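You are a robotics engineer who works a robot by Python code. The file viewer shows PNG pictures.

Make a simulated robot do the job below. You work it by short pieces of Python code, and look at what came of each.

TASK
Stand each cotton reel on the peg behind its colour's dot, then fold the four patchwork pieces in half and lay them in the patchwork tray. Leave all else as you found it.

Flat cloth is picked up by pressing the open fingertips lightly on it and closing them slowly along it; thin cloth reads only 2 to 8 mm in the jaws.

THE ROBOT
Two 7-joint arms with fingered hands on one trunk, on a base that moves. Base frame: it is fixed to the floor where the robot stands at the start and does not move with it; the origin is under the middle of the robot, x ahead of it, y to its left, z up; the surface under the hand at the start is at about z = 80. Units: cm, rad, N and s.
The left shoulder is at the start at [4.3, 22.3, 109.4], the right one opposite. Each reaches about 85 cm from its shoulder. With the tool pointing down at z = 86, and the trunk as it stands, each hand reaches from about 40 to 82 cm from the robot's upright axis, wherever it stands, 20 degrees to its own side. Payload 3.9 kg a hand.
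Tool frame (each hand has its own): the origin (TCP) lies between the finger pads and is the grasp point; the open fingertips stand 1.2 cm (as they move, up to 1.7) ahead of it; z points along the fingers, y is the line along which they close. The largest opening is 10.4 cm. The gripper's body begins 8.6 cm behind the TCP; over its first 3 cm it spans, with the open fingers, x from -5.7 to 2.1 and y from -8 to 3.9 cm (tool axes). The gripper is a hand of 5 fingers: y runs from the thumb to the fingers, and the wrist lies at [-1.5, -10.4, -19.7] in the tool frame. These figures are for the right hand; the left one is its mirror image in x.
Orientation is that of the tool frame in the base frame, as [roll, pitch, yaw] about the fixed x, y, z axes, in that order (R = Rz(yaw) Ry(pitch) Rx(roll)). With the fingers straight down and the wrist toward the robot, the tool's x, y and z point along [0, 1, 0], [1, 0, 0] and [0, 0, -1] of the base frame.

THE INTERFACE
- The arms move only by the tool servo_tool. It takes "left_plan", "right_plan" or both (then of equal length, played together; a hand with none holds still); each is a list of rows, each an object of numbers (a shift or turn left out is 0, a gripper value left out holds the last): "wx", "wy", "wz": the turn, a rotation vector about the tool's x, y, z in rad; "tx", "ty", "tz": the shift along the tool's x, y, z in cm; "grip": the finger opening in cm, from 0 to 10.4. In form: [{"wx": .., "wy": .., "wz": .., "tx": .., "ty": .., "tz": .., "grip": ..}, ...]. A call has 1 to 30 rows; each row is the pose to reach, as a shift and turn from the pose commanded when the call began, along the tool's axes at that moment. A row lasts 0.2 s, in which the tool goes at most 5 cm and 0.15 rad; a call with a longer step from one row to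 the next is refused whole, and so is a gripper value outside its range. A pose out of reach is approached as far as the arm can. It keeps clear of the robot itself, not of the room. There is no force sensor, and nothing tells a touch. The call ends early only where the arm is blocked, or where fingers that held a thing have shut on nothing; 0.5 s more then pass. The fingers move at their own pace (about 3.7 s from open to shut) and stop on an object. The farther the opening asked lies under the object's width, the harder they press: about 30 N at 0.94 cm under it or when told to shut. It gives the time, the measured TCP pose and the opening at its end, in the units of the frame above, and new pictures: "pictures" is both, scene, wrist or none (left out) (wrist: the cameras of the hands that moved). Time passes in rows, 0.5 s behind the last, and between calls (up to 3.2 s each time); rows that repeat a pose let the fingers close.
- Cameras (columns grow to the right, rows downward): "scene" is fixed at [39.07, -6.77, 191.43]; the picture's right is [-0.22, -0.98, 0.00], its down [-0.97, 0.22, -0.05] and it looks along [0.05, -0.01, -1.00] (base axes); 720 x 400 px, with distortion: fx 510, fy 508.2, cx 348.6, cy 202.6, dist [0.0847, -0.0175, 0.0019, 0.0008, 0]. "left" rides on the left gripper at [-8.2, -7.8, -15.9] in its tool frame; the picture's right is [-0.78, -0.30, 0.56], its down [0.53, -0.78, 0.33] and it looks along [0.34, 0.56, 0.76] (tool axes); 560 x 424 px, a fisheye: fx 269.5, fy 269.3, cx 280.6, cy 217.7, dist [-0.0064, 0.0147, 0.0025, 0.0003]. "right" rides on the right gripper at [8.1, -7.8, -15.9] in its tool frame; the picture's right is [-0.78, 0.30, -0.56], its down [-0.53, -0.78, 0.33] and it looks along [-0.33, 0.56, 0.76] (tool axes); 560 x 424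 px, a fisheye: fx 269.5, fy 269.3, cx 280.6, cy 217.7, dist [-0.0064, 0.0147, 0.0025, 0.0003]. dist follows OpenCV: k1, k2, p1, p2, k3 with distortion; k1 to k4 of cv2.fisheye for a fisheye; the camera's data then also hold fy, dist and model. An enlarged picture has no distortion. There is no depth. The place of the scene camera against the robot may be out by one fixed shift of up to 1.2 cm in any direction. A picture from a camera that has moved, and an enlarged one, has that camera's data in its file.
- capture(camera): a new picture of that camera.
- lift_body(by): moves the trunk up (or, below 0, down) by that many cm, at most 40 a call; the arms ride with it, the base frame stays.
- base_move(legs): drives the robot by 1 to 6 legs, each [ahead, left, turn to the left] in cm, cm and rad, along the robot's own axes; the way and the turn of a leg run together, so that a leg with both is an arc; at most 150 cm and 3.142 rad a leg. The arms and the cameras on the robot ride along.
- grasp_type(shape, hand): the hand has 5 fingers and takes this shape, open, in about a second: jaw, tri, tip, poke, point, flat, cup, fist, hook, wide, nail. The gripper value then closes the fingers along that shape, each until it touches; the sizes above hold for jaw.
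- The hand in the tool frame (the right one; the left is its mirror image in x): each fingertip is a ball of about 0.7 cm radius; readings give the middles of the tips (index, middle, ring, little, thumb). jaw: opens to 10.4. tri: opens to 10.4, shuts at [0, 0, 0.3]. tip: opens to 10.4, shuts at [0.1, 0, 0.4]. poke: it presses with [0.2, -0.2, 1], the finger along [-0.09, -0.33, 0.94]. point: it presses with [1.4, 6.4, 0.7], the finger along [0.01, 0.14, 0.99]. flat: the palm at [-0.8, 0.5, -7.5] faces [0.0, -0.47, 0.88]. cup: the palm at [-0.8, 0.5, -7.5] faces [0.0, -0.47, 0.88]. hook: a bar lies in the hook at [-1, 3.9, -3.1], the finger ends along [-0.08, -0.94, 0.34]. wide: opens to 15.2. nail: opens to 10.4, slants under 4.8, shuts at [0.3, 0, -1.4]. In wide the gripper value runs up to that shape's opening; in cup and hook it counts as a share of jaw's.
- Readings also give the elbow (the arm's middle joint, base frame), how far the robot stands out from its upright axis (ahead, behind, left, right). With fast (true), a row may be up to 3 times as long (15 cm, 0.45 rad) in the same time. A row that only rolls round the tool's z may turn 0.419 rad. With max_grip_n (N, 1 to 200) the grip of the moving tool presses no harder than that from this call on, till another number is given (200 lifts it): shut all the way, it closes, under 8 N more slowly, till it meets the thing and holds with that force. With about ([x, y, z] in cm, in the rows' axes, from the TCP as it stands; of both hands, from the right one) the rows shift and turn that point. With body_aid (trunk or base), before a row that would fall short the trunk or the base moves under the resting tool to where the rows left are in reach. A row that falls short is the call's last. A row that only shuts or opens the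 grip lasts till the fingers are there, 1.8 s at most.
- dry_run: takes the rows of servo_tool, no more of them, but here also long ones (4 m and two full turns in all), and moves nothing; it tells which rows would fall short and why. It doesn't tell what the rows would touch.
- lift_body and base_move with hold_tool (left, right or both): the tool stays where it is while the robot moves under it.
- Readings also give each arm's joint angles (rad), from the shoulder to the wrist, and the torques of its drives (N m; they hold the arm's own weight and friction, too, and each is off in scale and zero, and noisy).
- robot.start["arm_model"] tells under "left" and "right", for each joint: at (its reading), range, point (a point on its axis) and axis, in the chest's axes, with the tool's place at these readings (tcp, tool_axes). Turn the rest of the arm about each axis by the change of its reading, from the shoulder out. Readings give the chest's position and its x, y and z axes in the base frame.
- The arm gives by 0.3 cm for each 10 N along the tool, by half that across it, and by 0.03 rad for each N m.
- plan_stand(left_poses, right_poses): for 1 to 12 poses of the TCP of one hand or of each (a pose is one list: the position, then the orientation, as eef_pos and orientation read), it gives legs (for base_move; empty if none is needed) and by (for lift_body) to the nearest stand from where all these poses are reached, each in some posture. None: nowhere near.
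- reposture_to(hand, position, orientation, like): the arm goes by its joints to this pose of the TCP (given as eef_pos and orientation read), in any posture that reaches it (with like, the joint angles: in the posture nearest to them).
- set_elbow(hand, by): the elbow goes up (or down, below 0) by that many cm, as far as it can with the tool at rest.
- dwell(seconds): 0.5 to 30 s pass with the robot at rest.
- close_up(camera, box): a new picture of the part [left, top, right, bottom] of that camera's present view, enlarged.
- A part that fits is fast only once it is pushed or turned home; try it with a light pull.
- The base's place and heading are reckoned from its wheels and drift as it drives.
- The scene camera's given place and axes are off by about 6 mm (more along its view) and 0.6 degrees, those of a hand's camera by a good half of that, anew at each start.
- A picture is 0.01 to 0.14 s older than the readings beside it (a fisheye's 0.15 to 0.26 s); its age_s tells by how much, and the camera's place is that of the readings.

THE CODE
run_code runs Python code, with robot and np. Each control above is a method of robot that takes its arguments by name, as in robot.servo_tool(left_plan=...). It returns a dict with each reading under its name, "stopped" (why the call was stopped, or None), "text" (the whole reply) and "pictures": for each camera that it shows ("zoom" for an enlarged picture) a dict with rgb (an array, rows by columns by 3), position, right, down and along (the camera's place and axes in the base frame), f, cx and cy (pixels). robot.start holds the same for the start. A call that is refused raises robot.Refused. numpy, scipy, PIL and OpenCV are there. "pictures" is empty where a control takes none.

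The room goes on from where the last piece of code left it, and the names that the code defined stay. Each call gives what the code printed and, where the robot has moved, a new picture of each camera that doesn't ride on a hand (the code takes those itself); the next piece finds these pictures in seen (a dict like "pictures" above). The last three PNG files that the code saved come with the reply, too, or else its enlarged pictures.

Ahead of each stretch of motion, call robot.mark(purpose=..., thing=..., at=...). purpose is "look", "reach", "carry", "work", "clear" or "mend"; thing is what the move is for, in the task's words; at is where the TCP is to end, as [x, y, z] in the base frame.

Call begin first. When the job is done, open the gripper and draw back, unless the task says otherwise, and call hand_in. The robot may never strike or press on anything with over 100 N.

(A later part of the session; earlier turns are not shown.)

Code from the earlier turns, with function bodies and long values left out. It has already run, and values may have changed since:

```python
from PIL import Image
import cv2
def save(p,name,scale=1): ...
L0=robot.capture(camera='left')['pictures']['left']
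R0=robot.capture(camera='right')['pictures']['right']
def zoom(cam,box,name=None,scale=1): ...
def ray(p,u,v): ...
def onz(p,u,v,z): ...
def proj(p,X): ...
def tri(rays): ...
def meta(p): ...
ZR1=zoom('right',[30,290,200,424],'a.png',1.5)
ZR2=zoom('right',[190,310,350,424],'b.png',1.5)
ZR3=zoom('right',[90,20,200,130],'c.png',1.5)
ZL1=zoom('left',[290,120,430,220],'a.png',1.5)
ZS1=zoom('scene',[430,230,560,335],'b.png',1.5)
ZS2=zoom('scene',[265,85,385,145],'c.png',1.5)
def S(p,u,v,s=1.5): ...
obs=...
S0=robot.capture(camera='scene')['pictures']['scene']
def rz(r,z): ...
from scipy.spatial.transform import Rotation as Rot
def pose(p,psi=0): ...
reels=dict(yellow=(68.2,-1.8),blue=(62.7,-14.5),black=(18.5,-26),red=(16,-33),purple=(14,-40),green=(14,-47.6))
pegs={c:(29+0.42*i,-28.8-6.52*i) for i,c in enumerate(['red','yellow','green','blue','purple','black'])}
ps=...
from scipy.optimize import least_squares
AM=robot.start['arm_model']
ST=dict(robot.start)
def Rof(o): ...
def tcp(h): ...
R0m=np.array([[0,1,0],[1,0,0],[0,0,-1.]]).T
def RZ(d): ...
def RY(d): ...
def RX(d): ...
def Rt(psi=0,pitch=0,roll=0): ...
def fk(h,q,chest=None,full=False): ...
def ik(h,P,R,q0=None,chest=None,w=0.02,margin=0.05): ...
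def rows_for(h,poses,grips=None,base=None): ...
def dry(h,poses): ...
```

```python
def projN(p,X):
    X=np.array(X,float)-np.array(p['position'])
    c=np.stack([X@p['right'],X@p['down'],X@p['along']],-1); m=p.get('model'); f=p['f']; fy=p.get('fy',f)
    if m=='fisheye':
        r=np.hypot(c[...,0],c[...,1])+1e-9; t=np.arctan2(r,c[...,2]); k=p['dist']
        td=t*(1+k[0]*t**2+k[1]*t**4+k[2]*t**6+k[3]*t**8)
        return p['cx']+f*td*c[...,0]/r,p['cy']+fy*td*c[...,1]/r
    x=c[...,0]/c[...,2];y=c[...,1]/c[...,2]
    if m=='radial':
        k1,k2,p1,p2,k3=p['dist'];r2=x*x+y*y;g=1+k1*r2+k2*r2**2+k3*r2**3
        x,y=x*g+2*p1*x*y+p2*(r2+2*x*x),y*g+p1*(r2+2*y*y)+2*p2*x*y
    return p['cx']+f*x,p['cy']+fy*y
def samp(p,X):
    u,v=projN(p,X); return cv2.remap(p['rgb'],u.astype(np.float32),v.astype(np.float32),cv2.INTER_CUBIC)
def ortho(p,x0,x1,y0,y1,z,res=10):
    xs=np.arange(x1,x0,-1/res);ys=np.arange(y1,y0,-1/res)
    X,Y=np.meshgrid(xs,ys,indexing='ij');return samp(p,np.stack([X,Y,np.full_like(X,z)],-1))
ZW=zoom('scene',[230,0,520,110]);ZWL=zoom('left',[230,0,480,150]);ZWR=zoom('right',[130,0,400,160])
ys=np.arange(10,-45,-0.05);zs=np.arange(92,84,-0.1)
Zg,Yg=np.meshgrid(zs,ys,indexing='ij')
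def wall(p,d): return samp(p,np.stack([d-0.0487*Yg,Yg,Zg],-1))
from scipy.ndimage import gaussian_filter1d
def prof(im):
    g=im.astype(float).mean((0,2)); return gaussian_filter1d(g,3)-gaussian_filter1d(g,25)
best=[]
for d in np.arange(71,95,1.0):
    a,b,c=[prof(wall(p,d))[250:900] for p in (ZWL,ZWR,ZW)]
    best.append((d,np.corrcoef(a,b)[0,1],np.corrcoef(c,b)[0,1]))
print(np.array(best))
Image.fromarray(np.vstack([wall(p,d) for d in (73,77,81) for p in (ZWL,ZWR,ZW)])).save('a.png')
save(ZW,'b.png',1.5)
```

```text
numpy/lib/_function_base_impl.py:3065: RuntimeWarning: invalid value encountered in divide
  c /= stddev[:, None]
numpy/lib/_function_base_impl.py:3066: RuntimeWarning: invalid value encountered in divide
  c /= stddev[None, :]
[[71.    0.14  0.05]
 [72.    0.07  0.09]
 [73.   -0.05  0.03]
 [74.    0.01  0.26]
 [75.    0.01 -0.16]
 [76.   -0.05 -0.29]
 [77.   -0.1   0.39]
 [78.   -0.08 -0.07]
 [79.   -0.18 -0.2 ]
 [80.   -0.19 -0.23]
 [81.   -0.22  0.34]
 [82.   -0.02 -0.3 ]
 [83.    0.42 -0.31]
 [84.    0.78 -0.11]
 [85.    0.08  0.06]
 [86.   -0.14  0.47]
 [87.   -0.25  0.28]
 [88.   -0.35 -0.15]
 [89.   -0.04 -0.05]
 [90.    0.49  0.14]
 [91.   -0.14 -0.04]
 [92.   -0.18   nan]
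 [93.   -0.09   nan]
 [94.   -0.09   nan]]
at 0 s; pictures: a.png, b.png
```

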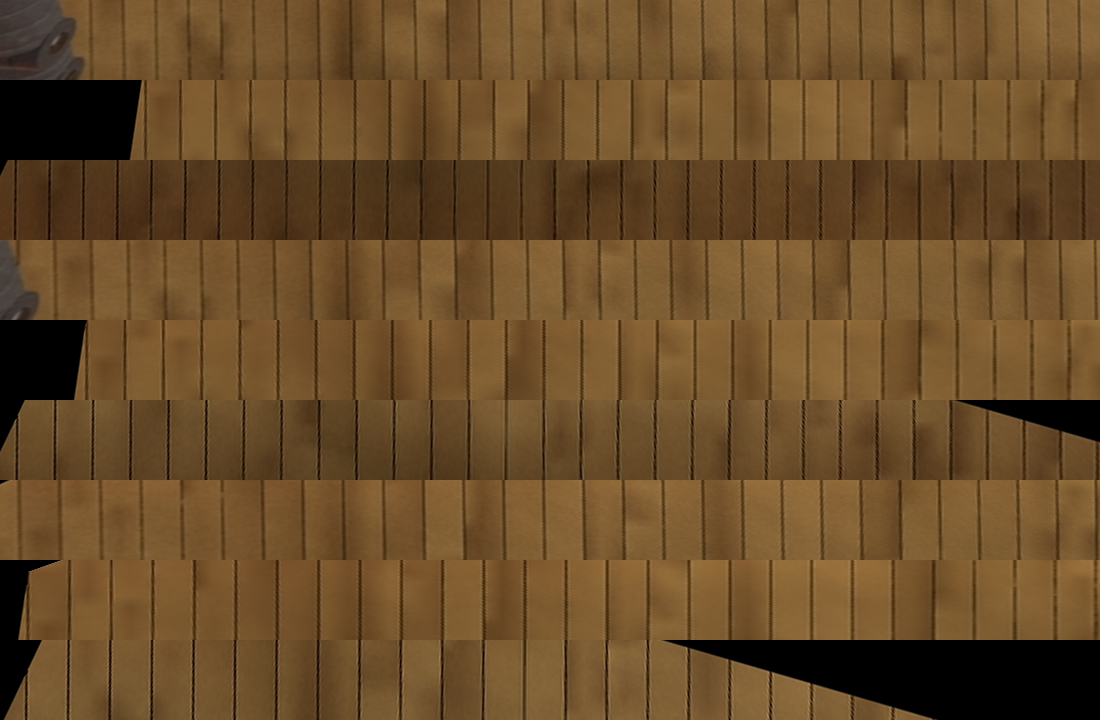

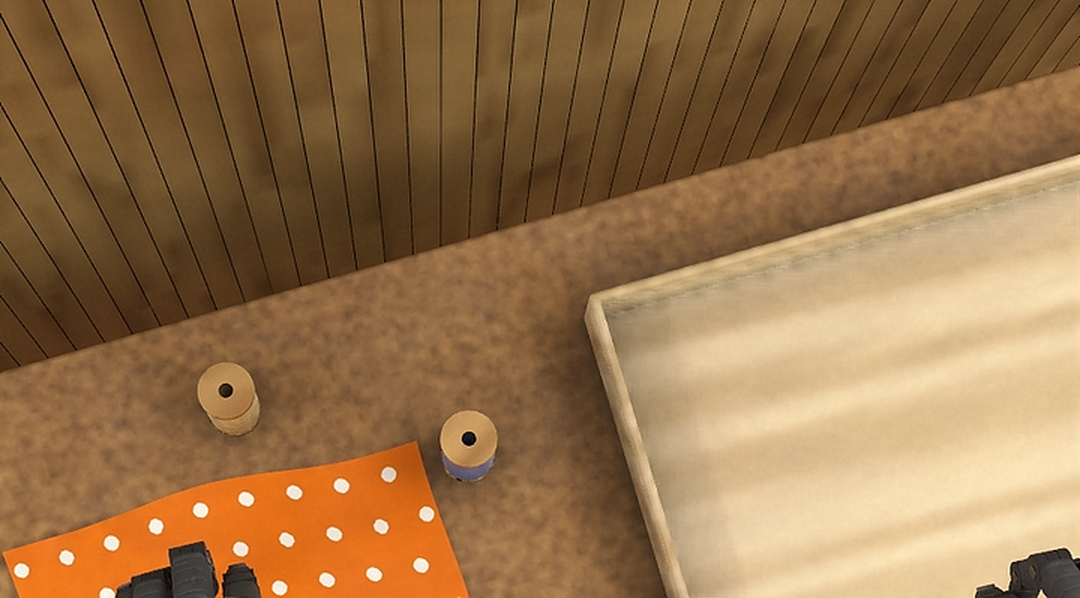

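```python
def margin(h,q):
    rg=np.array(AM[h]['range']); m=np.minimum(q-rg[:,0],rg[:,1]-q); return round(float(m.min()),2),int(m.argmin())+1
def family(h,P,R,chest=None,n=14,seed=0):
    rng=np.random.default_rng(seed); rg=np.array(AM[h]['range']); out=[]
    for i in range(n):
        q0=rg[:,0]+(rg[:,1]-rg[:,0])*(0.15+0.7*rng.random(7))
        q,e=ik(h,np.array(P,float),R,q0,chest,w=0.005)
        if e<0.05: out.append((q,fk(h,q,chest,True)[2][3]))
    return out
qn=np.array([1.6,0.5,-1.0,1.2,0.8,-1.0,0.8])
for psi in (0,15,30):
  print('psi',psi)
  for nm,P in [('blue',(*reels['blue'],83)),('yel',(*reels['yellow'],83)),('yelup',(*reels['yellow'],92)),('pegY',(*pegs['yellow'],84)),('pegYup',(*pegs['yellow'],91)),('pegB',(*pegs['blue'],84)),('pegBup',(*pegs['blue'],91))]:
    F=family('right',P,Rt(psi),n=10)
    F.sort(key=lambda x:-margin('right',x[0])[0])
    print(' ',nm,len(F))
    for q,e in F[:3]: print('     ',q,e,margin('right',q))
```

```text
psi 0
  blue 6
      [ 1.7   0.57 -1.8   1.5   1.   -1.02  1.16] [ 32.89 -38.38 109.26] (0.77, 3)
      [ 1.46  0.58 -1.44  1.5  -2.29  1.19 -2.12] [ 32.1  -38.63 103.33] (0.57, 5)
      [ 1.44  0.58 -1.41  1.5  -2.31  1.2  -2.14] [ 32.03 -38.57 102.87] (0.56, 5)
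  yel 7
      [ 1.61  0.14 -1.66  1.01  1.   -1.06  1.05] [ 36.87 -24.93 106.59] (0.54, 2)
      [ 1.49  0.14 -1.43  1.01 -2.31  1.16 -2.17] [ 36.44 -24.84 103.37] (0.54, 2)
      [ 1.47  0.13 -1.38  1.01 -2.35  1.18 -2.19] [ 36.32 -24.73 102.7 ] (0.51, 5)
  yelup 7
      [ 1.65  0.15 -1.42  1.03 -2.18  1.27 -2.22] [ 36.96 -25.13 108.58] (0.55, 2)
      [ 1.83  0.14 -1.76  1.03  1.24 -1.11  1.02] [ 36.71 -25.04 113.58] (0.54, 2)
      [ 1.62  0.14 -1.35  1.03 -2.23  1.3  -2.24] [ 36.94 -24.96 107.69] (0.54, 2)
  pegY 0
  pegYup 0
  pegB 9
      [ 0.31  2.23 -1.03  2.2  -0.16 -0.05  2.05] [  1.6  -49.24 127.94] (0.31, 4)
      [ 1.99  0.13  1.95  2.2  -1.11 -1.52 -2.41] [ 35.21 -28.34 118.5 ] (0.31, 4)
      [ 0.4   2.2  -1.07  2.2  -2.27  0.07 -2.15] [  0.17 -49.81 126.8 ] (0.31, 4)
  pegBup 6
      [ 2.28  0.09  1.85  2.22 -1.36 -1.38 -2.34] [ 31.46 -27.17 127.1 ] (0.29, 4)
      [-0.12  0.79  1.    2.22  1.17 -1.81 -0.04] [  0.15 -46.75  87.86] (0.2, 6)
      [-0.12  0.79  1.    2.22  1.17 -1.81 -0.04] [  0.19 -46.73  87.83] (0.19, 6)
psi 15
  blue 6
      [ 1.02  0.41 -0.69  1.48  0.63 -1.38  0.35] [ 29.34 -34.14  91.79] (0.63, 6)
      [ 1.58  0.63 -1.62  1.48 -2.07  0.94 -2.39] [ 31.77 -39.98 106.41] (0.62, 7)
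      [ 1.    0.38 -0.64  1.48  0.6  -1.4   0.32] [ 29.2  -33.46  91.17] (0.61, 6)
  yel 8
      [ 1.67  0.18 -1.79  1.01  1.24 -0.86  0.76] [ 36.82 -26.38 108.37] (0.59, 2)
      [ 1.37  0.16 -1.18  1.01  0.8  -1.12  0.57] [ 35.59 -25.63 100.13] (0.56, 2)
      [ 1.5   0.19 -1.45  1.01 -2.15  1.01 -2.48] [ 36.32 -26.59 103.71] (0.53, 7)
  yelup 8
      [ 1.63  0.2  -1.37  1.04  1.07 -1.16  0.62] [ 36.76 -26.75 107.99] (0.6, 2)
      [ 1.51  0.15 -1.11  1.04  0.86 -1.28  0.53] [ 36.55 -25.54 104.4 ] (0.55, 2)
      [ 1.95  0.15 -2.03  1.04  1.6  -0.83  0.71] [ 36.01 -25.56 117.08] (0.54, 3)
  pegY 0
  pegYup 0
  pegB 9
      [ 0.73  2.1  -1.22  2.1  -0.99  0.31  2.55] [ -3.74 -51.6  121.81] (0.41, 4)
      [ 2.01  0.19  1.94  2.1  -1.27 -1.57 -2.58] [ 34.62 -30.38 118.92] (0.41, 4)
      [-0.39  0.78  0.95  2.1   1.31 -1.5  -0.37] [ -5.49 -46.48  89.43] (0.41, 4)
  pegBup 8
      [ 2.3   0.16  1.86  2.12 -1.51 -1.45 -2.49] [ 30.75 -29.37 127.43] (0.39, 4)
      [ 0.81  2.21 -1.09  2.12 -0.9   0.51  2.57] [ -6.58 -49.66 123.91] (0.36, 2)
      [-0.08  0.8   0.99  2.12  1.31 -1.84 -0.29] [  1.16 -47.09  88.07] (0.16, 6)
psi 30
  blue 7
      [ 1.1   0.49 -0.8   1.41  0.9  -1.25  0.09] [ 29.73 -36.47  94.26] (0.76, 6)
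      [ 1.01  0.39 -0.6   1.41  0.78 -1.35 -0.  ] [ 29.31 -33.86  91.57] (0.66, 6)
      [ 1.59  0.65 -1.62  1.41 -1.83  0.83 -2.81] [ 31.47 -40.46 106.58] (0.2, 7)
  yel 8
      [ 1.38  0.18 -1.15  0.96  1.   -1.04  0.2 ] [ 35.58 -26.26 100.35] (0.58, 2)
      [ 1.76  0.17 -2.02  0.96  1.7  -0.64  0.32] [ 36.83 -26.1  111.1 ] (0.55, 3)
      [ 1.3   0.13 -0.96  0.96  0.85 -1.12  0.13] [ 35.02 -25.04  98.22] (0.53, 2)
  yelup 8
      [ 1.54  0.19 -1.16  0.99  1.1  -1.17  0.22] [ 36.57 -26.61 105.4 ] (0.59, 2)
      [ 1.46  0.14 -0.96  0.99  0.94 -1.26  0.16] [ 36.34 -25.33 103.08] (0.54, 2)
      [ 2.03  0.12 -2.26  0.99  2.11 -0.64  0.19] [ 35.5  -24.69 119.18] (0.31, 3)
  pegY 8
      [ 0.2   2.2  -0.81  2.41  1.21 -0.02  0.38] [  4.06 -49.65 127.52] (0.1, 4)
      [ 2.12 -0.07  2.11  2.41 -1.29 -1.53 -2.85] [ 34.51 -21.83 122.13] (0.1, 4)
      [-0.22  0.65  0.72  2.41 -1.9   1.66  2.84] [ -2.68 -43.17  85.01] (0.1, 4)
  pegYup 5
      [ 0.34  2.42 -0.77  2.43 -0.17  0.2   1.92] [  0.47 -45.11 132.67] (0.08, 4)
      [ 2.37 -0.14  1.99  2.43 -1.53 -1.46 -2.7 ] [ 30.19 -19.71 129.33] (0.08, 4)
      [ 0.02  0.75  0.77  2.43  1.4  -1.89 -0.12] [  3.46 -45.73  86.4 ] (0.08, 4)
  pegB 8
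      [ 0.91  2.02 -1.29  2.   -0.83  0.56  2.16] [ -4.36 -52.61 118.58] (0.51, 4)
      [-0.56  0.92  0.96  2.   -1.59  1.39  2.52] [ -6.32 -49.46  94.27] (0.48, 7)
      [-0.39  0.85  0.93  2.    1.47 -1.53 -0.63] [ -4.55 -47.9   90.81] (0.48, 6)
  pegBup 8
      [ 0.96  2.11 -1.13  2.01 -0.82  0.74  2.27] [ -6.63 -51.33 120.13] (0.45, 2)
      [ 2.3   0.21  1.88  2.01 -1.65 -1.52 -2.63] [ 30.54 -30.86 127.09] (0.37, 7)
      [-0.47  1.    1.09  2.01 -1.52  1.57  2.64] [ -3.88 -50.87  95.41] (0.37, 7)
at 0 s; pictures: none, as the robot has not moved
```

```python
from scipy.interpolate import BSpline
from scipy.spatial.transform import Slerp
def upd(r):
    for k,v in r.items():
        if k not in('pictures','text'): ST[k]=v
    return r
def curve(pts,N=400):
    pts=np.array(pts,float); n=len(pts); k=min(2,n-1)
    t=np.r_[[0]*k,np.linspace(0,1,n-k+1),[1]*k]
    C=BSpline(t,pts,k)(np.linspace(0,1,N)); s=np.r_[0,np.cumsum(np.linalg.norm(np.diff(C,axis=0),axis=1))]
    return C,s
def profile(n,ra=3,rd=4):
    i=np.arange(n)+0.5; v=np.minimum(1,np.minimum(i/ra,(n-i)/rd)); v=np.sin(v*np.pi/2); return np.cumsum(v)/v.sum()
def sstep(f,a,b):
    x=np.clip((f-a)/(b-a),0,1); return 0.5*x+0.5*x*x*(3-2*x)
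def plan(h,pts,R=None,grip=None,v=4.0,n=None,rspan=(0,1),gspan=(0,0.8),ra=3,rd=4,nmin=2):
    p0,Rb=tcp(h); R=Rb if R is None else R
    C,s=curve([p0]+list(pts)); sl=Slerp([0,1],Rot.from_matrix([Rb,R])); g0=ST[h+'_finger_gap']
    m=n or nmin
    while True:
        f=profile(m,ra,rd); P=np.stack([np.interp(f*s[-1],s,C[:,j]) for j in range(3)],1)
        RR=sl(sstep(f,*rspan))
        dp=np.linalg.norm(np.diff(np.vstack([p0,P]),axis=0),axis=1).max()
        Rs=[Rb]+list(RR.as_matrix()); dr=max(Rot.from_matrix(a.T@b).magnitude() for a,b in zip(Rs[:-1],Rs[1:]))
        if n or (dp<=v and dr<=0.125): break
        m+=1
    G=None if grip is None else [float(np.clip(g0+(grip-g0)*sstep(x,*gspan),0,10.4)) for x in f]
    return rows_for(h,list(zip(P,RR.as_matrix())),G)
def show(r=None,hands=('left','right')):
    if r is not None: print('stopped:',r['stopped'],'| clock',ST['clock'])
    for h in hands: print(h,ST[h+'_eef_pos'],ST[h+'_orientation'],'gap',ST[h+'_finger_gap'],'q',ST[h+'_joint angles'],'elbow',ST[h+'_elbow'])
def go(h,pts,R=None,grip=None,check=True,extra={},**k):
    rows=plan(h,pts,R,grip,**k)
    if check:
        t=robot.dry_run(**{h+'_plan':rows})['text']
        if 'every row is in reach' not in t: print('NOT MOVED:',t[:500]); return None
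    r=upd(robot.servo_tool(**{h+'_plan':rows},**extra)); show(r,(h,)); return r
VIEWS=[]
def snap(h,tag):
    p=robot.capture(camera=h)['pictures'][h]; p=dict(p); p['tcp']=tcp(h); p['hand']=h; p['tag']=tag; p['base']=ST['robot x, y, heading']; VIEWS.append(p); return p
def zat(cam,P,X,half=40,name=None,scale=1.5):
    u,v=proj(P,X); W,H=(720,400) if cam=='scene' else (560,424)
    b=[int(max(0,u-half)),int(max(0,v-half)),int(min(W,u+half)),int(min(H,v+half))]
    z=dict(zoom(cam,b,name,scale))
    if cam!='scene': z['tcp']=tcp(cam); z['hand']=cam
    return z
for z in (ZL1,ZWL,L0): z['tcp']=tcp('left'); z['hand']='left'
for z in (ZR1,ZR2,ZR3,ZWR,R0): z['tcp']=tcp('right'); z['hand']='right'
# still calibration pictures at the start pose
CL0=[dict(zoom('left',b),tcp=tcp('left'),hand='left') for b in ([260,160,400,300],[340,200,490,350],[290,280,430,420],[400,320,540,424])]
CR0=[dict(zoom('right',b),tcp=tcp('right'),hand='right') for b in ([10,30,150,170],[0,130,100,260],[70,320,210,424])]
robot.mark(purpose='reach',thing='yellow cotton reel',at=[68.2,-1.8,82.8])
r=upd(robot.grasp_type(shape='tri',hand='left')); print(r['text'])
```

```text
clock: 0.9
left_eef_pos: [48.77, -0.51, 101.53]
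left_orientation: [-3.14, -0.002, 1.573]
left_finger_gap: 10.2
left_shape: tri
left_fingertips: [[-0.87, 5.8, 0.27], [0.88, 5.93, 0.41], [2.49, -0.71, -5.2], [3.65, -0.91, -5.46], [0.0, -5.97, 0.25]]
left_joint angles: [1.864, 0.319, -1.389, 1.824, 1.148, -1.7, 1.436]
left_joint torques: [14.29, 0.63, 7.06, -1.19, -0.8, 0.11, -0.05]
left_elbow: [35.4, 30.7, 115.4]
right_eef_pos: [40.21, -36.27, 100.2]
right_orientation: [-3.14, -0.002, 1.571]
right_finger_gap: 10.37
right_shape: jaw
right_fingertips: [[0.6, 5.83, 0.37], [-1.12, 5.9, 0.36], [-2.82, 5.88, 0.0], [-4.3, 5.68, -1.85], [-0.03, -5.87, 0.14]]
right_joint angles: [0.328, 1.758, 0.079, 2.224, 1.489, -1.185, 0.717]
right_joint torques: [5.71, 11.39, 5.93, -1.96, -0.39, 0.61, -0.06]
right_elbow: [4.9, -54.5, 115.9]
trunk travel left (down, up): [-21.4, 17.8]
robot x, y, heading: [-0.41, -0.15, -0.003]
stands out: [56.0, 41.0, 37.0, 62.0]
chest position: [0.39, -0.19, 109.76]
chest axes: [[0.9934, 0.0002, -0.1144], [0.0, 1.0, 0.0017], [0.1144, -0.0017, 0.9934]]
at 1 s; pictures: scene, 046_zoom.png, 047_zoom.png, 048_zoom.png
```

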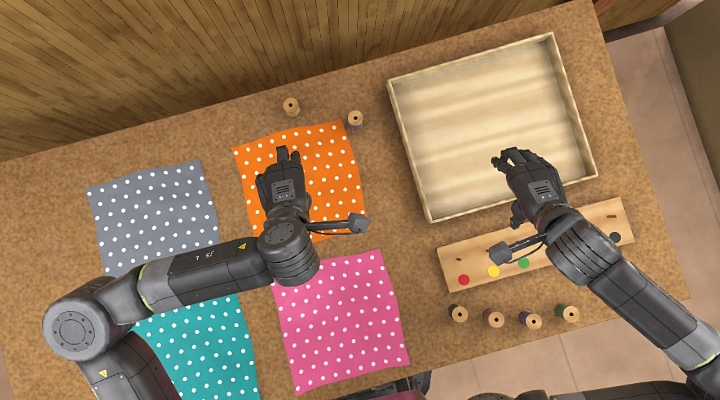

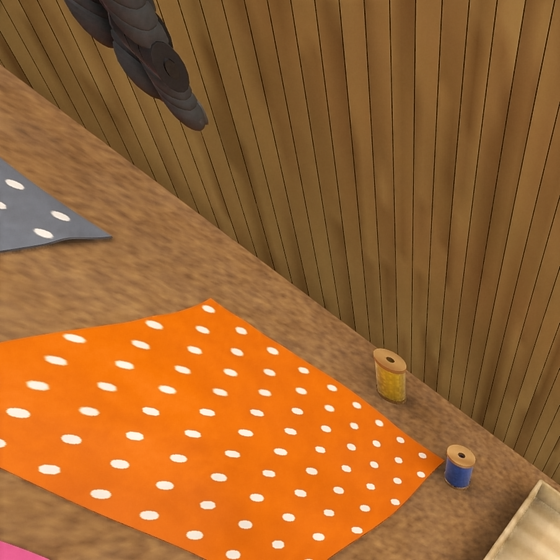

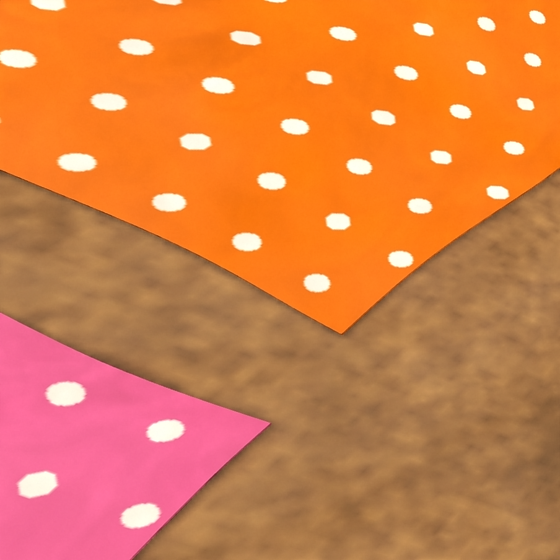

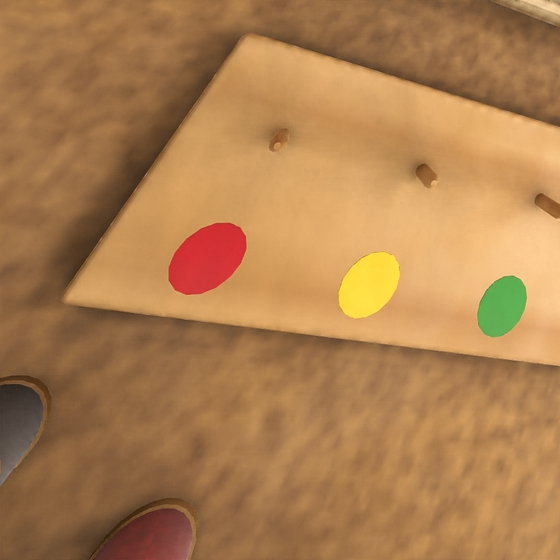

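```python
r=go('left',[(64,-1.5,97),(68.2,-1.8,89.5)],Rt(-25),grip=5.4)
if r:
    print(ST['left_fingertips'],ST['chest position'])
    L1=snap('left','over yellow')
    save(L1,'a.png',2)
    ZL1a=zat('left',L1,(68.2,-1.8,83),45,'b.png')
    ZL1b=zat('left',L1,(62,-10,81),75,'c.png')
```

```text
stopped: None | clock 4.0
left [68.09, -1.84, 89.67] [3.136, -0.002, 1.131] gap 5.34 q [1.614, 0.138, -1.412, 0.967, 1.164, -1.051, 0.44] elbow [36.9, 24.8, 107.3]
[[-0.97, 3.4, 0.43], [0.89, 3.43, 0.38], [2.51, -0.72, -5.47], [3.73, -0.78, -6.19], [-0.06, -3.49, 0.31]] [0.48, -0.21, 109.71]
at 4 s; pictures: scene, a.png, b.png, c.png
```

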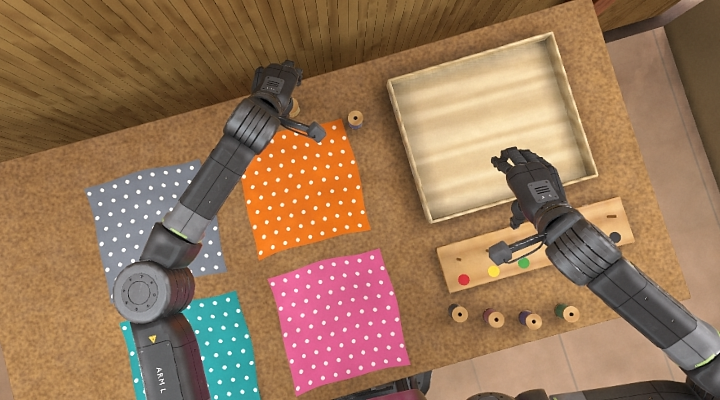

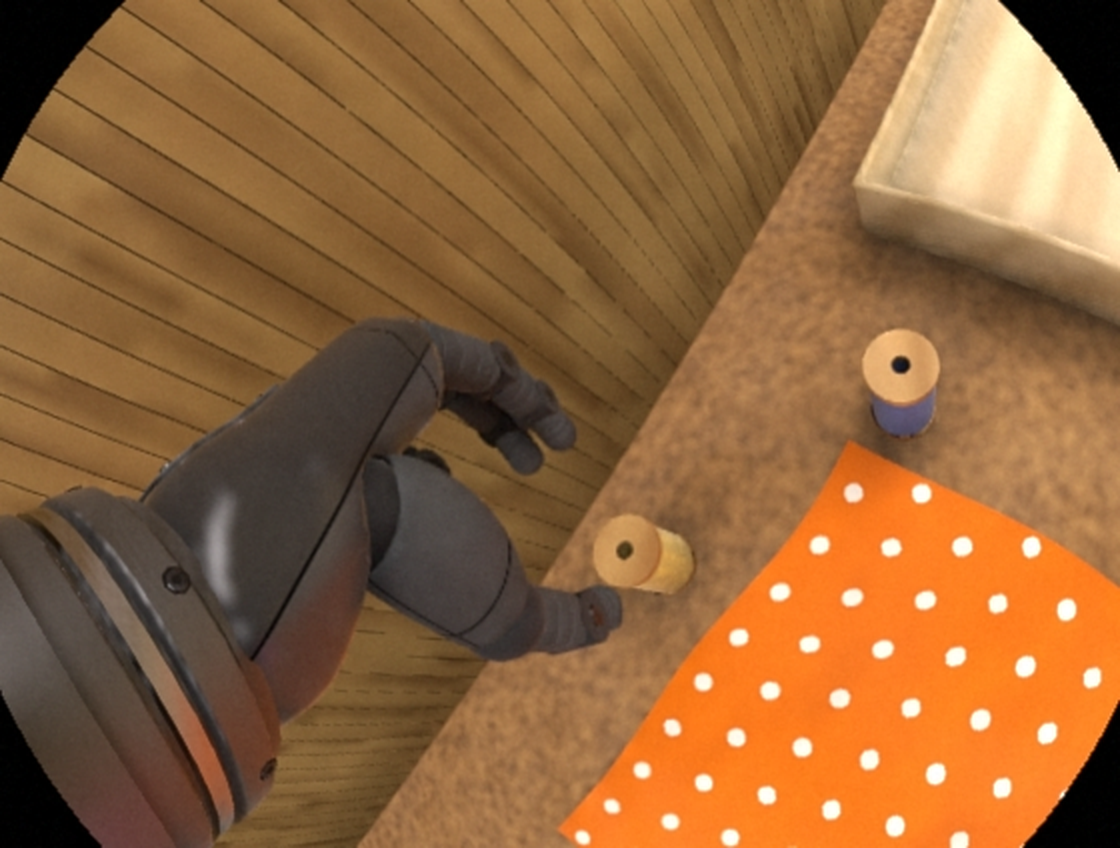

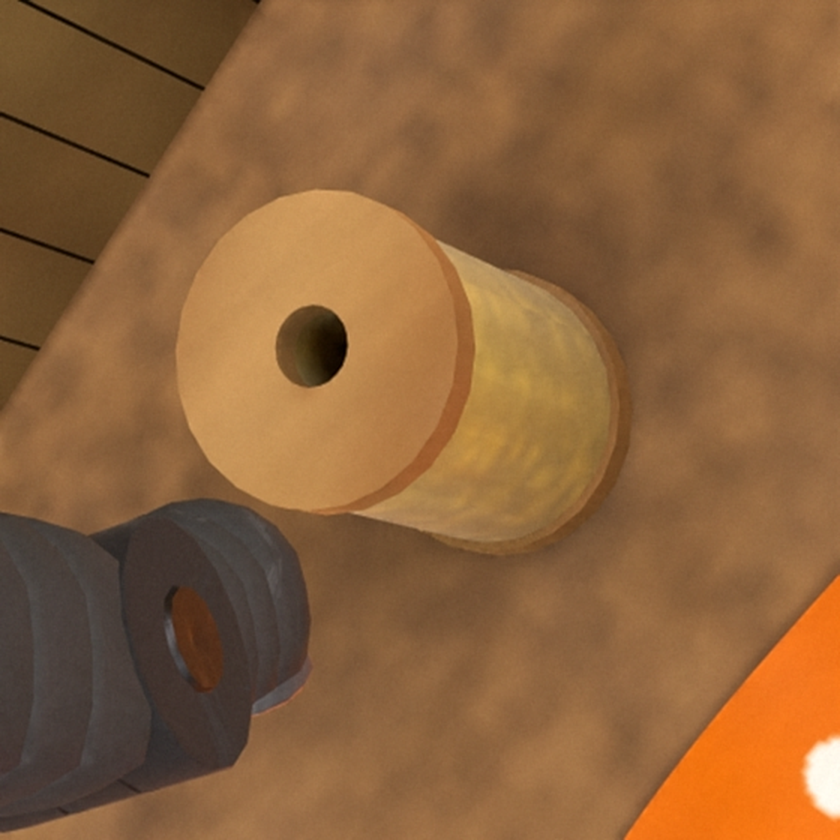

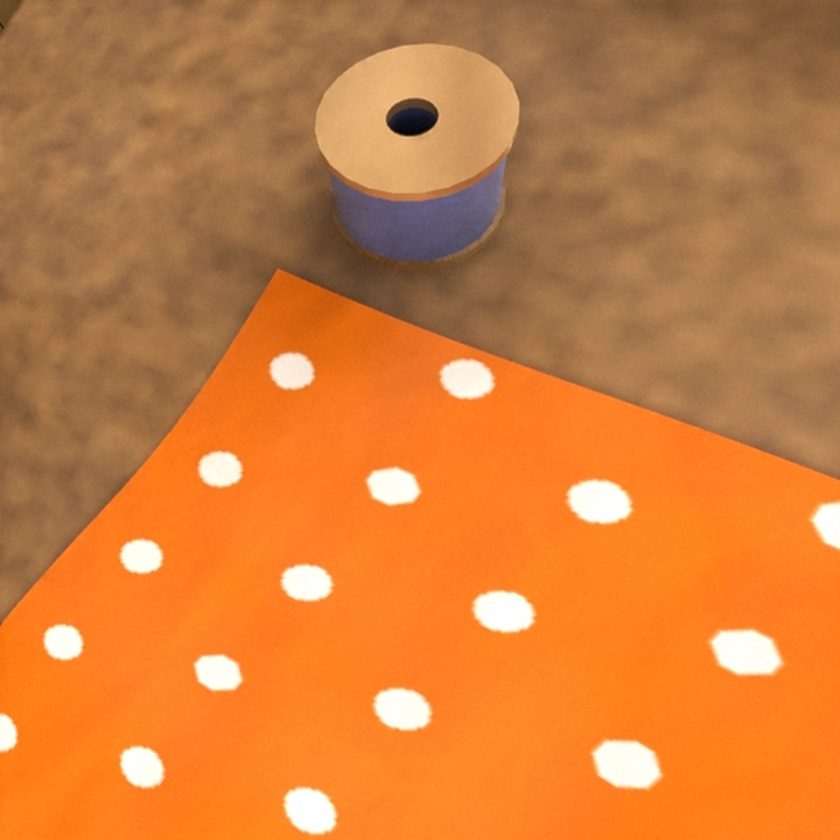

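```python
from scipy import ndimage as ndi
def blobs(p,amin=4):
    im=p['rgb'].astype(float); mn=im.min(2); mx=im.max(2)
    m=(mn>165)&((mx-mn)<70)
    lab,n=ndi.label(m); out=[]
    H,W=m.shape
    for i,sl in enumerate(ndi.find_objects(lab)):
        a=(lab[sl]==i+1).sum()
        if a<amin or a>4000: continue
        y0,y1,x0,x1=sl[0].start-3,sl[0].stop+3,sl[1].start-3,sl[1].stop+3
        if y0<0 or x0<0 or y1>H or x1>W: continue
        sub=mn[y0:y1,x0:x1]; mk=ndi.binary_dilation(lab[y0:y1,x0:x1]==i+1,iterations=2)
        ring=ndi.binary_dilation(mk,iterations=1)&~mk
        if ring.sum()==0: continue
        bg=np.median(sub[ring]); 
        if sub[ring].std()>12 or bg>150: continue
        w=np.clip((sub-bg)/(np.percentile(sub[lab[y0:y1,x0:x1]==i+1],60)-bg),0,1)*mk; w[w<0.15]=0
        yy,xx=np.mgrid[y0:y1,x0:x1]; out.append(((w*xx).sum()/w.sum(),(w*yy).sum()/w.sum(),a))
    return out
L1z=[ZL1b]+[zat('left',L1,X,65) for X in ((55,-5,80),(57,4,80),(48,-5,80))]
SZ=[dict(zoom('scene',b)) for b in ([230,110,380,195],[235,180,385,265],[265,245,415,330])]
# observations
OB=[]  # (view, station, point, u, v, sigma)
PT={}
def add(view,st,name,u,v,sig,s=1,init=None):
    if s!=1: u,v=(u+.5)/s-.5,(v+.5)/s-.5
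    OB.append((view,st,name,u,v,sig))
    if name not in PT: PT[name]=np.array(init,float)
def add_dots(view,st,off=(0,0),sig=0.4,new=True):
    c=0
    for u,v,a in blobs(view):
        X=onz(view,u,v,80.2)+np.r_[off,0]
        if not(7<X[0]<66 and -14<X[1]<15): continue
        ds=[(np.linalg.norm(PT[k][:2]-X[:2]),k) for k in PT if k.startswith('d_')]
        if ds and min(ds)[0]<0.95: k=min(ds)[1]
        elif new: k='d_%d'%len(PT)
        else: continue
        add(view,st,k,u,v,sig,init=X);c+=1
    return c
print([add_dots(z,'S',(0.75,-0.95),0.5) for z in SZ])
print([add_dots(z,'L0',(-0.5,0),0.5,False) for z in CL0+[ZL1]])
print([add_dots(z,'R0',(0.4,0),0.5,False) for z in CR0+[ZR3]])
print([add_dots(z,'L1',(-0.3,0),0.6,False) for z in L1z])
for nm,init,lst in [('yellow_top',(68.2,-1.8,84.6),[(ZL1,'L0',101,479),(ZR3,'R0',339,264),(ZS2,'S',230,208),(ZL1a,'L1',311.5,346)]),
 ('blue_top',(62.7,-14.5,84.6),[(ZL1,'L0',580,334),(ZR3,'R0',602,617),(ZS2,'S',813,324),(ZL1b,'L1',412,117)]),
 ('black_top',(18,-26,84.6),[(ZR1,'R0',292,459),(ZS1,'S',344,481)]),('red_top',(16,-33,84.6),[(ZR1,'R0',455,582),(ZS1,'S',548,508)]),
 ('purple_top',(14,-40,84.6),[(ZR1,'R0',620,664),(ZS1,'S',755,516)]),('green_top',(14,-47.6,84.6),[(ZR1,'R0',793,660),(ZS1,'S',961,472)]),
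 ('dot_red',(24.5,-29,81.3),[(ZR1,'R0',544,239),(ZS1,'S',368,285)]),('dot_yellow',(24.9,-35.5,81.3),[(ZR1,'R0',680,261),(ZS1,'S',536,236)]),('dot_green',(25.3,-42,81.3),[(ZR1,'R0',792,279),(ZS1,'S',703,187)])]:
    for vw,st,u,v in lst: add(vw,st,nm,u,v,0.7,1.5,init)
STN={'S':('scene',None),'L0':('left',0),'R0':('right',0),'L1':('left',0)}
def camR(p): return np.stack([p['right'],p['down'],p['along']],1)
def corr(view,cam,HE,st=None,stand=None):
    Rc=camR(view); pos=np.array(view['position'],float)+Rc@HE[:3]; Rc=Rc@Rot.from_rotvec(HE[3:]).as_matrix()
    if st is not None:
        c=view['tcp'][0]; dR=Rot.from_rotvec(st[3:]).as_matrix(); pos=c+dR@(pos-c)+st[:3]; Rc=dR@Rc
    if stand is not None:
        dR=Rot.from_rotvec(stand[3:]).as_matrix(); c=np.array([30,-30,80.]); pos=c+dR@(pos-c)+stand[:3]; Rc=dR@Rc
    q=dict(view); q.update(position=pos,right=Rc[:,0],down=Rc[:,1],along=Rc[:,2]); return q
def BA(verbose=True):
    global HE,SP,SD
    cnt={}
    for o in OB: cnt.setdefault(o[2],set()).add(o[1])
    names=[k for k in PT if len(cnt.get(k,()))>=2]; ix={k:i for i,k in enumerate(names)}
    cams=['scene','left','right']; sts=[s for s in STN if s!='S']; stands=sorted({v[1] for v in STN.values() if v[1]})
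    groups={}
    for o in OB:
        if o[2] in ix: groups.setdefault((id(o[0]),o[1]),[]).append(o)
    G=[(g[0][0],g[0][1],np.array([ix[o[2]] for o in g]),np.array([o[3:6] for o in g])) for g in groups.values()]
    nC=18+6*len(sts)+6*len(stands)
    isd=np.array([k.startswith('d_') for k in names]); ist=np.array([k.endswith('_top') for k in names]); isb=np.array([k.startswith('dot_') for k in names]); isp=np.array([k.startswith('tip_') for k in names])
    def unpack(x):
        he={c:x[6*i:6*i+6] for i,c in enumerate(cams)}; sp={s:x[18+6*i:24+6*i] for i,s in enumerate(sts)}
        o=18+6*len(sts); sd={s:x[o+6*i:o+6+6*i] for i,s in enumerate(stands)}
        return he,sp,sd,x[nC:].reshape(-1,3)
    def f(x):
        he,sp,sd,X=unpack(x); r=[]
        for vw,st,ii,uv in G:
            c,b=STN[st]; q=corr(vw,c,he[c],sp.get(st),sd.get(b)); u,v=projN(q,X[ii]); r+=[(u-uv[:,0])/uv[:,2],(v-uv[:,1])/uv[:,2]]
        r.append(he['scene']/[.8,.8,.9,.008,.008,.008])
        for c in('left','right'): r.append(he[c]/[.25,.25,.25,.004,.004,.004])
        for s in sts: r.append(sp[s]/[.06,.06,.06,.002,.002,.002])
        for s in stands: r.append(sd[s]/[2,2,.05,.001,.001,.03])
        r.append((X[isd,2]-X[isd,2].mean())/0.08)
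        for m in (ist,isb,isp):
            if m.any(): r.append((X[m,2]-X[m,2].mean())/0.02)
        return np.concatenate(r)
    x0=np.r_[np.zeros(nC),np.array([PT[k] for k in names]).ravel()]
    s=least_squares(f,x0,loss='soft_l1',x_scale='jac',max_nfev=25)
    HE,SP,SD,X=unpack(s.x)
    for k in names: PT[k]=X[ix[k]]
    sg=np.sqrt(np.diag(np.linalg.inv(s.jac.T@s.jac)))
    if verbose:
        print('rms',np.sqrt(np.mean(s.fun**2)),len(s.fun),'cloth z',X[isd,2].mean())
        with np.printoptions(precision=3):
            for i,c in enumerate(cams): print(c,HE[c],'+-',sg[6*i:6*i+3])
            for k in SP: print(k,SP[k])
            for k in SD: print('stand',k,SD[k])
        for k in names:
            if not k.startswith('d_'): print(k,PT[k],sg[nC+3*ix[k]:nC+3*ix[k]+3])
BA()
```

```text
[36, 46, 47]
[29, 43, 38, 42, 14]
[48, 23, 0, 17]
[5, 37, 0, 21]
rms 1.5020262964871471 1079 cloth z 80.20450443782612
scene [ 0.444 -0.503  0.062  0.004  0.003 -0.   ] +- [0.509 0.552 0.545]
left [-0.016  0.246  0.025 -0.003 -0.     0.005] +- [0.195 0.241 0.208]
right [ 0.08  -0.003 -0.062  0.    -0.     0.001] +- [0.205 0.196 0.21 ]
L0 [-0.067  0.046 -0.055  0.002  0.002 -0.001]
R0 [-0.044 -0.02   0.189  0.002  0.    -0.   ]
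L1 [ 0.016  0.054 -0.177 -0.    -0.003 -0.003]
yellow_top [68.36 -1.56 84.6 ] [0.24 0.27 0.37]
blue_top [ 62.63 -14.34  84.64] [0.2  0.21 0.36]
black_top [ 18.3  -26.03  84.62] [0.29 0.2  0.37]
red_top [ 15.78 -32.95  84.63] [0.31 0.22 0.37]
purple_top [ 13.88 -40.12  84.63] [0.32 0.25 0.37]
green_top [ 13.77 -47.72  84.63] [0.33 0.29 0.37]
dot_red [ 24.27 -29.07  81.32] [0.41 0.23 1.66]
dot_yellow [ 24.69 -35.65  81.32] [0.43 0.4  1.66]
dot_green [ 25.1  -42.19  81.32] [0.42 0.67 1.66]
at 4 s; pictures: 060_zoom.png, 061_zoom.png, 062_zoom.png
```

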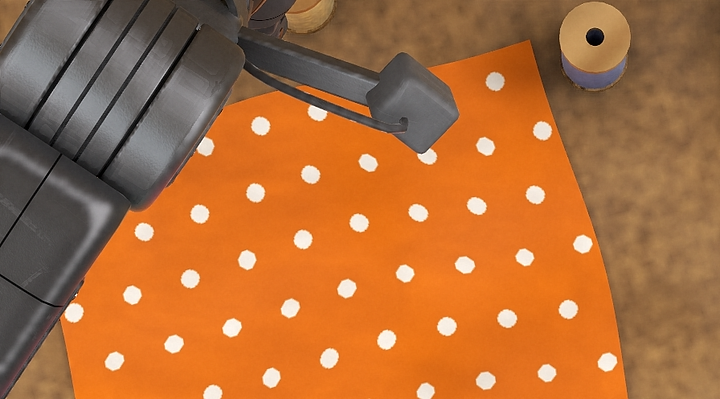

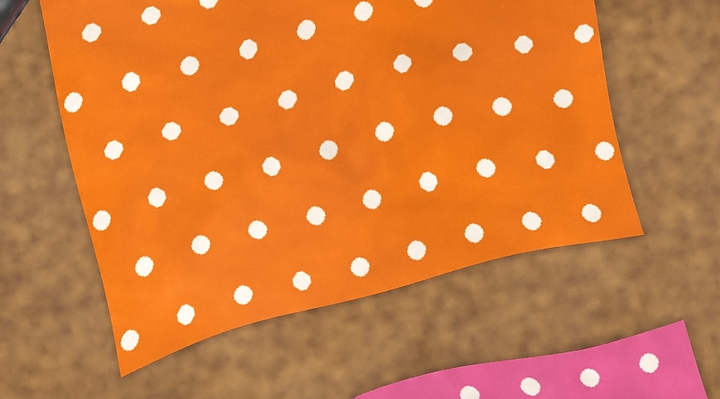

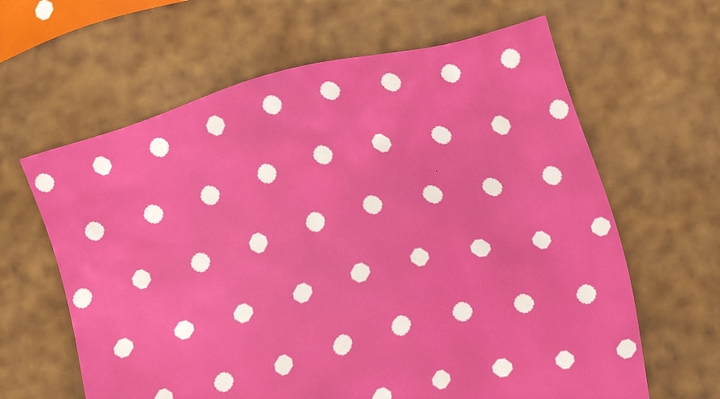

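```python
def GN(f,x0,nC,it=12):
    x=x0.copy()
    for k in range(it):
        r=f(x); J=np.empty((len(r),len(x)))
        if k%3==0 or k<3:
            for j in range(len(x)):
                d=np.zeros(len(x)); d[j]=1e-5; J[:,j]=(f(x+d)-r)/1e-5
            Jk=J
        w=np.ones(len(r)); nobs=f.nobs; w[:nobs]=1/np.sqrt(1+(r[:nobs]/(2 if k>1 else 50))**2)
        A=Jk*w[:,None]; H=A.T@A; dx=-np.linalg.solve(H,A.T@(r*w)); x+=dx
    return x,f(x),np.sqrt(np.diag(np.linalg.inv(H)))
EXTRA=[]
def BA(verbose=True,pr=None):
    global HE,SP,SD
    cnt={}
    for o in OB: cnt.setdefault(o[2],set()).add(o[1])
    names=[k for k in PT if len(cnt.get(k,()))>=2]; ix={k:i for i,k in enumerate(names)}
    cams=['scene','left','right']; sts=[s for s in STN if s!='S']; stands=sorted({v[1] for v in STN.values() if v[1]})
    groups={}
    for o in OB:
        if o[2] in ix: groups.setdefault((id(o[0]),o[1]),[]).append(o)
    G=[(g[0][0],g[0][1],np.array([ix[o[2]] for o in g]),np.array([o[3:6] for o in g])) for g in groups.values()]
    nC=18+6*len(sts)+6*len(stands)
    isd=np.array([k.startswith('d_') for k in names]); ist=np.array([k.endswith('_top') for k in names]); isb=np.array([k.startswith('dot_') for k in names]); isp=np.array([k.startswith('tip_') for k in names])
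    def unpack(x):
        he={c:x[6*i:6*i+6] for i,c in enumerate(cams)}; sp={s:x[18+6*i:24+6*i] for i,s in enumerate(sts)}
        o=18+6*len(sts); sd={s:x[o+6*i:o+6+6*i] for i,s in enumerate(stands)}
        return he,sp,sd,x[nC:].reshape(-1,3)
    cache={}
    def f(x):
        he,sp,sd,X=unpack(x); r=[]; key=x[:nC].tobytes()
        if key not in cache:
            cache.clear(); cache[key]=[corr(vw,STN[st][0],he[STN[st][0]],sp.get(st),sd.get(STN[st][1])) for vw,st,ii,uv in G]
        for q,(vw,st,ii,uv) in zip(cache[key],G):
            u,v=projN(q,X[ii]); r+=[(u-uv[:,0])/uv[:,2],(v-uv[:,1])/uv[:,2]]
        r.append(he['scene']/[.8,.8,.9,.008,.008,.008])
        for c in('left','right'): r.append(he[c]/[.25,.25,.25,.004,.004,.004])
        for s in sts: r.append(sp[s]/[.06,.06,.06,.002,.002,.002])
        for s in stands: r.append(sd[s]/[2,2,.05,.001,.001,.03])
        r.append((X[isd,2]-X[isd,2].mean())/0.05)
        for m in (ist,isb,isp):
            if m.any(): r.append((X[m,2]-X[m,2].mean())/0.02)
        for e in EXTRA: r.append(np.atleast_1d(e(he,lambda k:X[ix[k]])))
        return np.concatenate(r)
    f.nobs=2*sum(len(g[2]) for g in G)
    x0=np.r_[np.zeros(nC),np.array([PT[k] for k in names]).ravel()]
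    x,r,sg=GN(f,x0,nC,9)
    HE,SP,SD,X=unpack(x)
    for k in names: PT[k]=X[ix[k]]
    if verbose:
        print('cloth z',X[isd,2].mean(),X[isd,2].std()); o=0; t=[]
        for vw,st,ii,uv in G:
            n=2*len(ii); t.append('%s:%d %.1f/%.1f'%(st,len(ii),np.median(abs(r[o:o+n])),abs(r[o:o+n]).max())); o+=n
        print(' | '.join(t))
        with np.printoptions(precision=3):
            for i,c in enumerate(cams): print(c,HE[c],'+-',sg[6*i:6*i+3])
            for k in SP: print(k,SP[k])
            for k in SD: print('stand',k,SD[k])
        for k in names:
            if not k.startswith('d_') and (pr is None or pr in k): print(k,PT[k],sg[nC+3*ix[k]:nC+3*ix[k]+3])
import time;t0=time.time();BA();print(time.time()-t0)
def draw(p,pts,name,scale=1.5,lines=()):
    im=np.array(Image.fromarray(p['rgb']).resize((int(p['rgb'].shape[1]*scale),int(p['rgb'].shape[0]*scale)),Image.LANCZOS))
    for X in pts:
        u,v=(proj(p,X)+.5)*scale-.5; cv2.drawMarker(im,(int(round(u)),int(round(v))),(0,255,0),cv2.MARKER_CROSS,12,1)
    for L in lines:
        u,v=projN(p,np.array(L)); P=(np.stack([u,v],1)+.5)*scale-.5; cv2.polylines(im,[np.round(P*16).astype(np.int32)],False,(0,255,255),1,cv2.LINE_AA,4)
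    Image.fromarray(im).save(name)
def circ(c,r,n=(0,0,1)):
    n=np.array(n,float);n/=np.linalg.norm(n);a=np.cross(n,[1,0.01,0]);a/=np.linalg.norm(a);b=np.cross(n,a);t=np.linspace(0,2*np.pi,60)
    return np.array(c)+r*(np.outer(np.cos(t),a)+np.outer(np.sin(t),b))
p0,Rb=tcp('left'); tips=[p0+Rb@np.array(t) for t in ST['left_fingertips']]
ZH=zat('left',L1,p0,70); q=corr(ZH,'left',HE['left'])
draw(q,tips,'a.png',lines=[circ(t,0.7,t-q['position']) for t in tips])
q=corr(ZL1a,'left',HE['left'],SP['L1']); c=PT['yellow_top']
draw(q,[c],'b.png',lines=[circ(c,1.55),circ(c,0.4),circ(c-[0,0,4.5],1.55)])
```

```text
cloth z 80.4376512617558 0.01749496566731133
S:35 0.1/0.5 | S:44 0.1/0.5 | S:43 0.1/0.8 | L0:29 0.2/0.4 | L0:43 0.2/0.4 | L0:38 0.1/0.5 | L0:42 0.1/0.7 | L0:16 0.1/0.5 | R0:48 0.2/0.5 | R0:23 0.2/0.7 | R0:19 0.2/0.5 | L1:6 0.2/0.3 | L1:37 0.2/0.3 | L1:21 0.1/0.4 | S:2 0.2/0.3 | L1:1 0.1/0.2 | R0:7 0.2/0.4 | S:7 0.2/0.8
scene [ 0.651 -0.415  1.228  0.007  0.001 -0.002] +- [0.349 0.347 0.399]
left [ 0.204  0.37   0.184 -0.    -0.005  0.005] +- [0.165 0.166 0.171]
right [ 0.303 -0.137 -0.334  0.001  0.001  0.001] +- [0.159 0.158 0.168]
L0 [-0.005 -0.02  -0.007  0.001  0.    -0.   ]
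R0 [ 0.001 -0.003  0.027  0.    -0.    -0.   ]
L1 [ 0.003  0.027 -0.015  0.    -0.001 -0.   ]
yellow_top [68.17 -1.66 84.91] [0.19 0.2  0.24]
blue_top [ 62.57 -14.28  84.91] [0.16 0.16 0.24]
black_top [ 18.47 -26.07  84.91] [0.2  0.16 0.24]
red_top [ 15.95 -32.96  84.91] [0.21 0.17 0.24]
purple_top [ 14.05 -40.12  84.91] [0.22 0.18 0.24]
green_top [ 13.94 -47.69  84.91] [0.22 0.2  0.24]
dot_red [ 24.67 -29.02  82.26] [0.18 0.16 0.35]
dot_yellow [ 25.07 -35.47  82.26] [0.18 0.17 0.35]
dot_green [ 25.48 -41.91  82.26] [0.18 0.2  0.35]
0.7058711051940918
at 4 s; pictures: a.png, b.png
```

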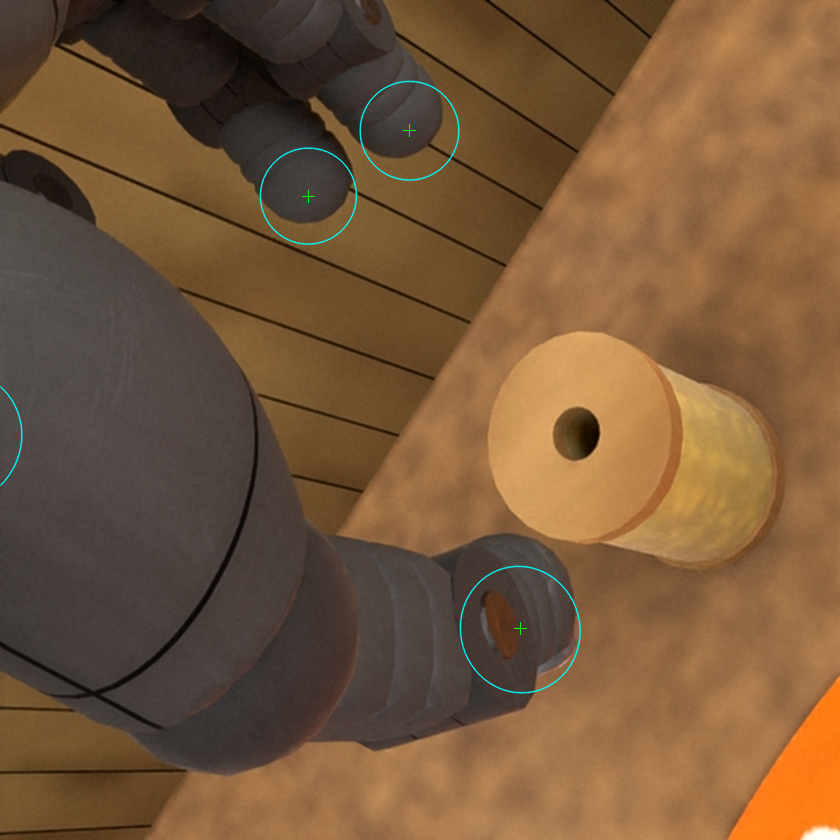

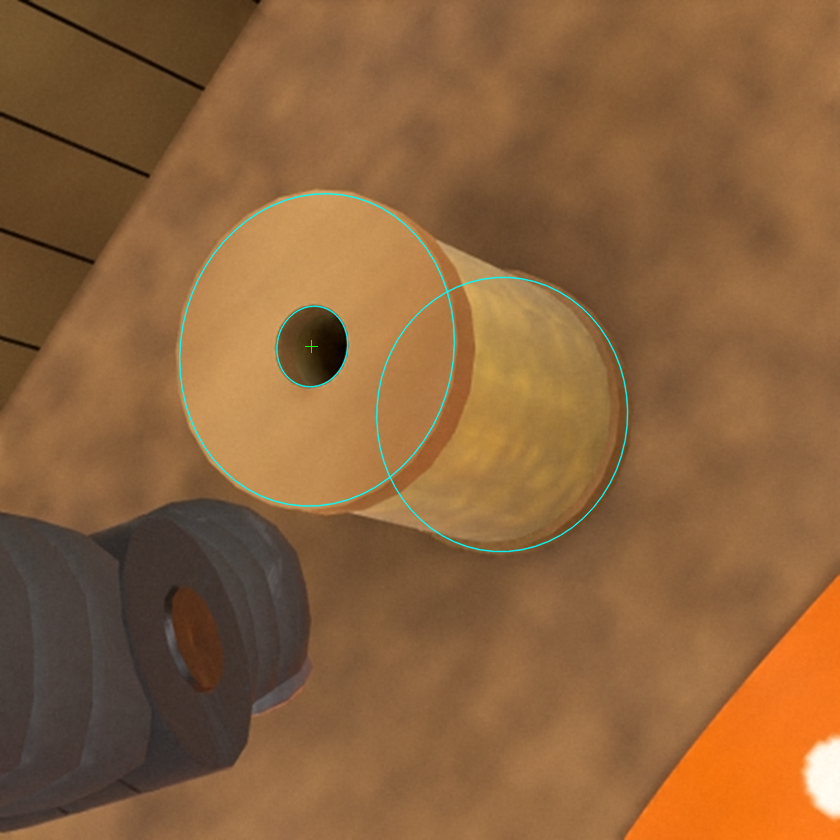

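```python
def tipsview(h,name,half=70,he=None):
    P=robot.capture(camera=h)['pictures'][h]
    p0,Rb=tcp(h); tips=[p0+Rb@np.array(t) for t in ST[h+'_fingertips']]
    Z=zat(h,P,p0,half); q=corr(Z,h,HE[h] if he is None else he)
    draw(q,tips,name,lines=[circ(t,0.7,t-q['position']) for t in tips]); return Z
ZRt=tipsview('right','a.png',100)
# mirror comparison at the start pose
a=L0['rgb'][:,::-1].copy(); b=R0['rgb']
M=np.float32([[1,0,2.2],[0,1,0]]); a=cv2.warpAffine(a,M,(560,424))
g=np.dstack([a[...,0],b[...,0],b[...,0]])[150:424,220:560]
Image.fromarray(np.clip(g*1.6,0,255).astype(np.uint8)).resize((1020,822),Image.LANCZOS).save('b.png')
for h in('left','right'):
    P={'left':L0,'right':R0}[h]; print(h,P['tcp'][1].T@camR(P)@HE[h][:3])
```

```text
left [ 0.1  -0.25  0.38]
right [-0.05  0.01 -0.47]
at 4 s; pictures: a.png, b.png
```

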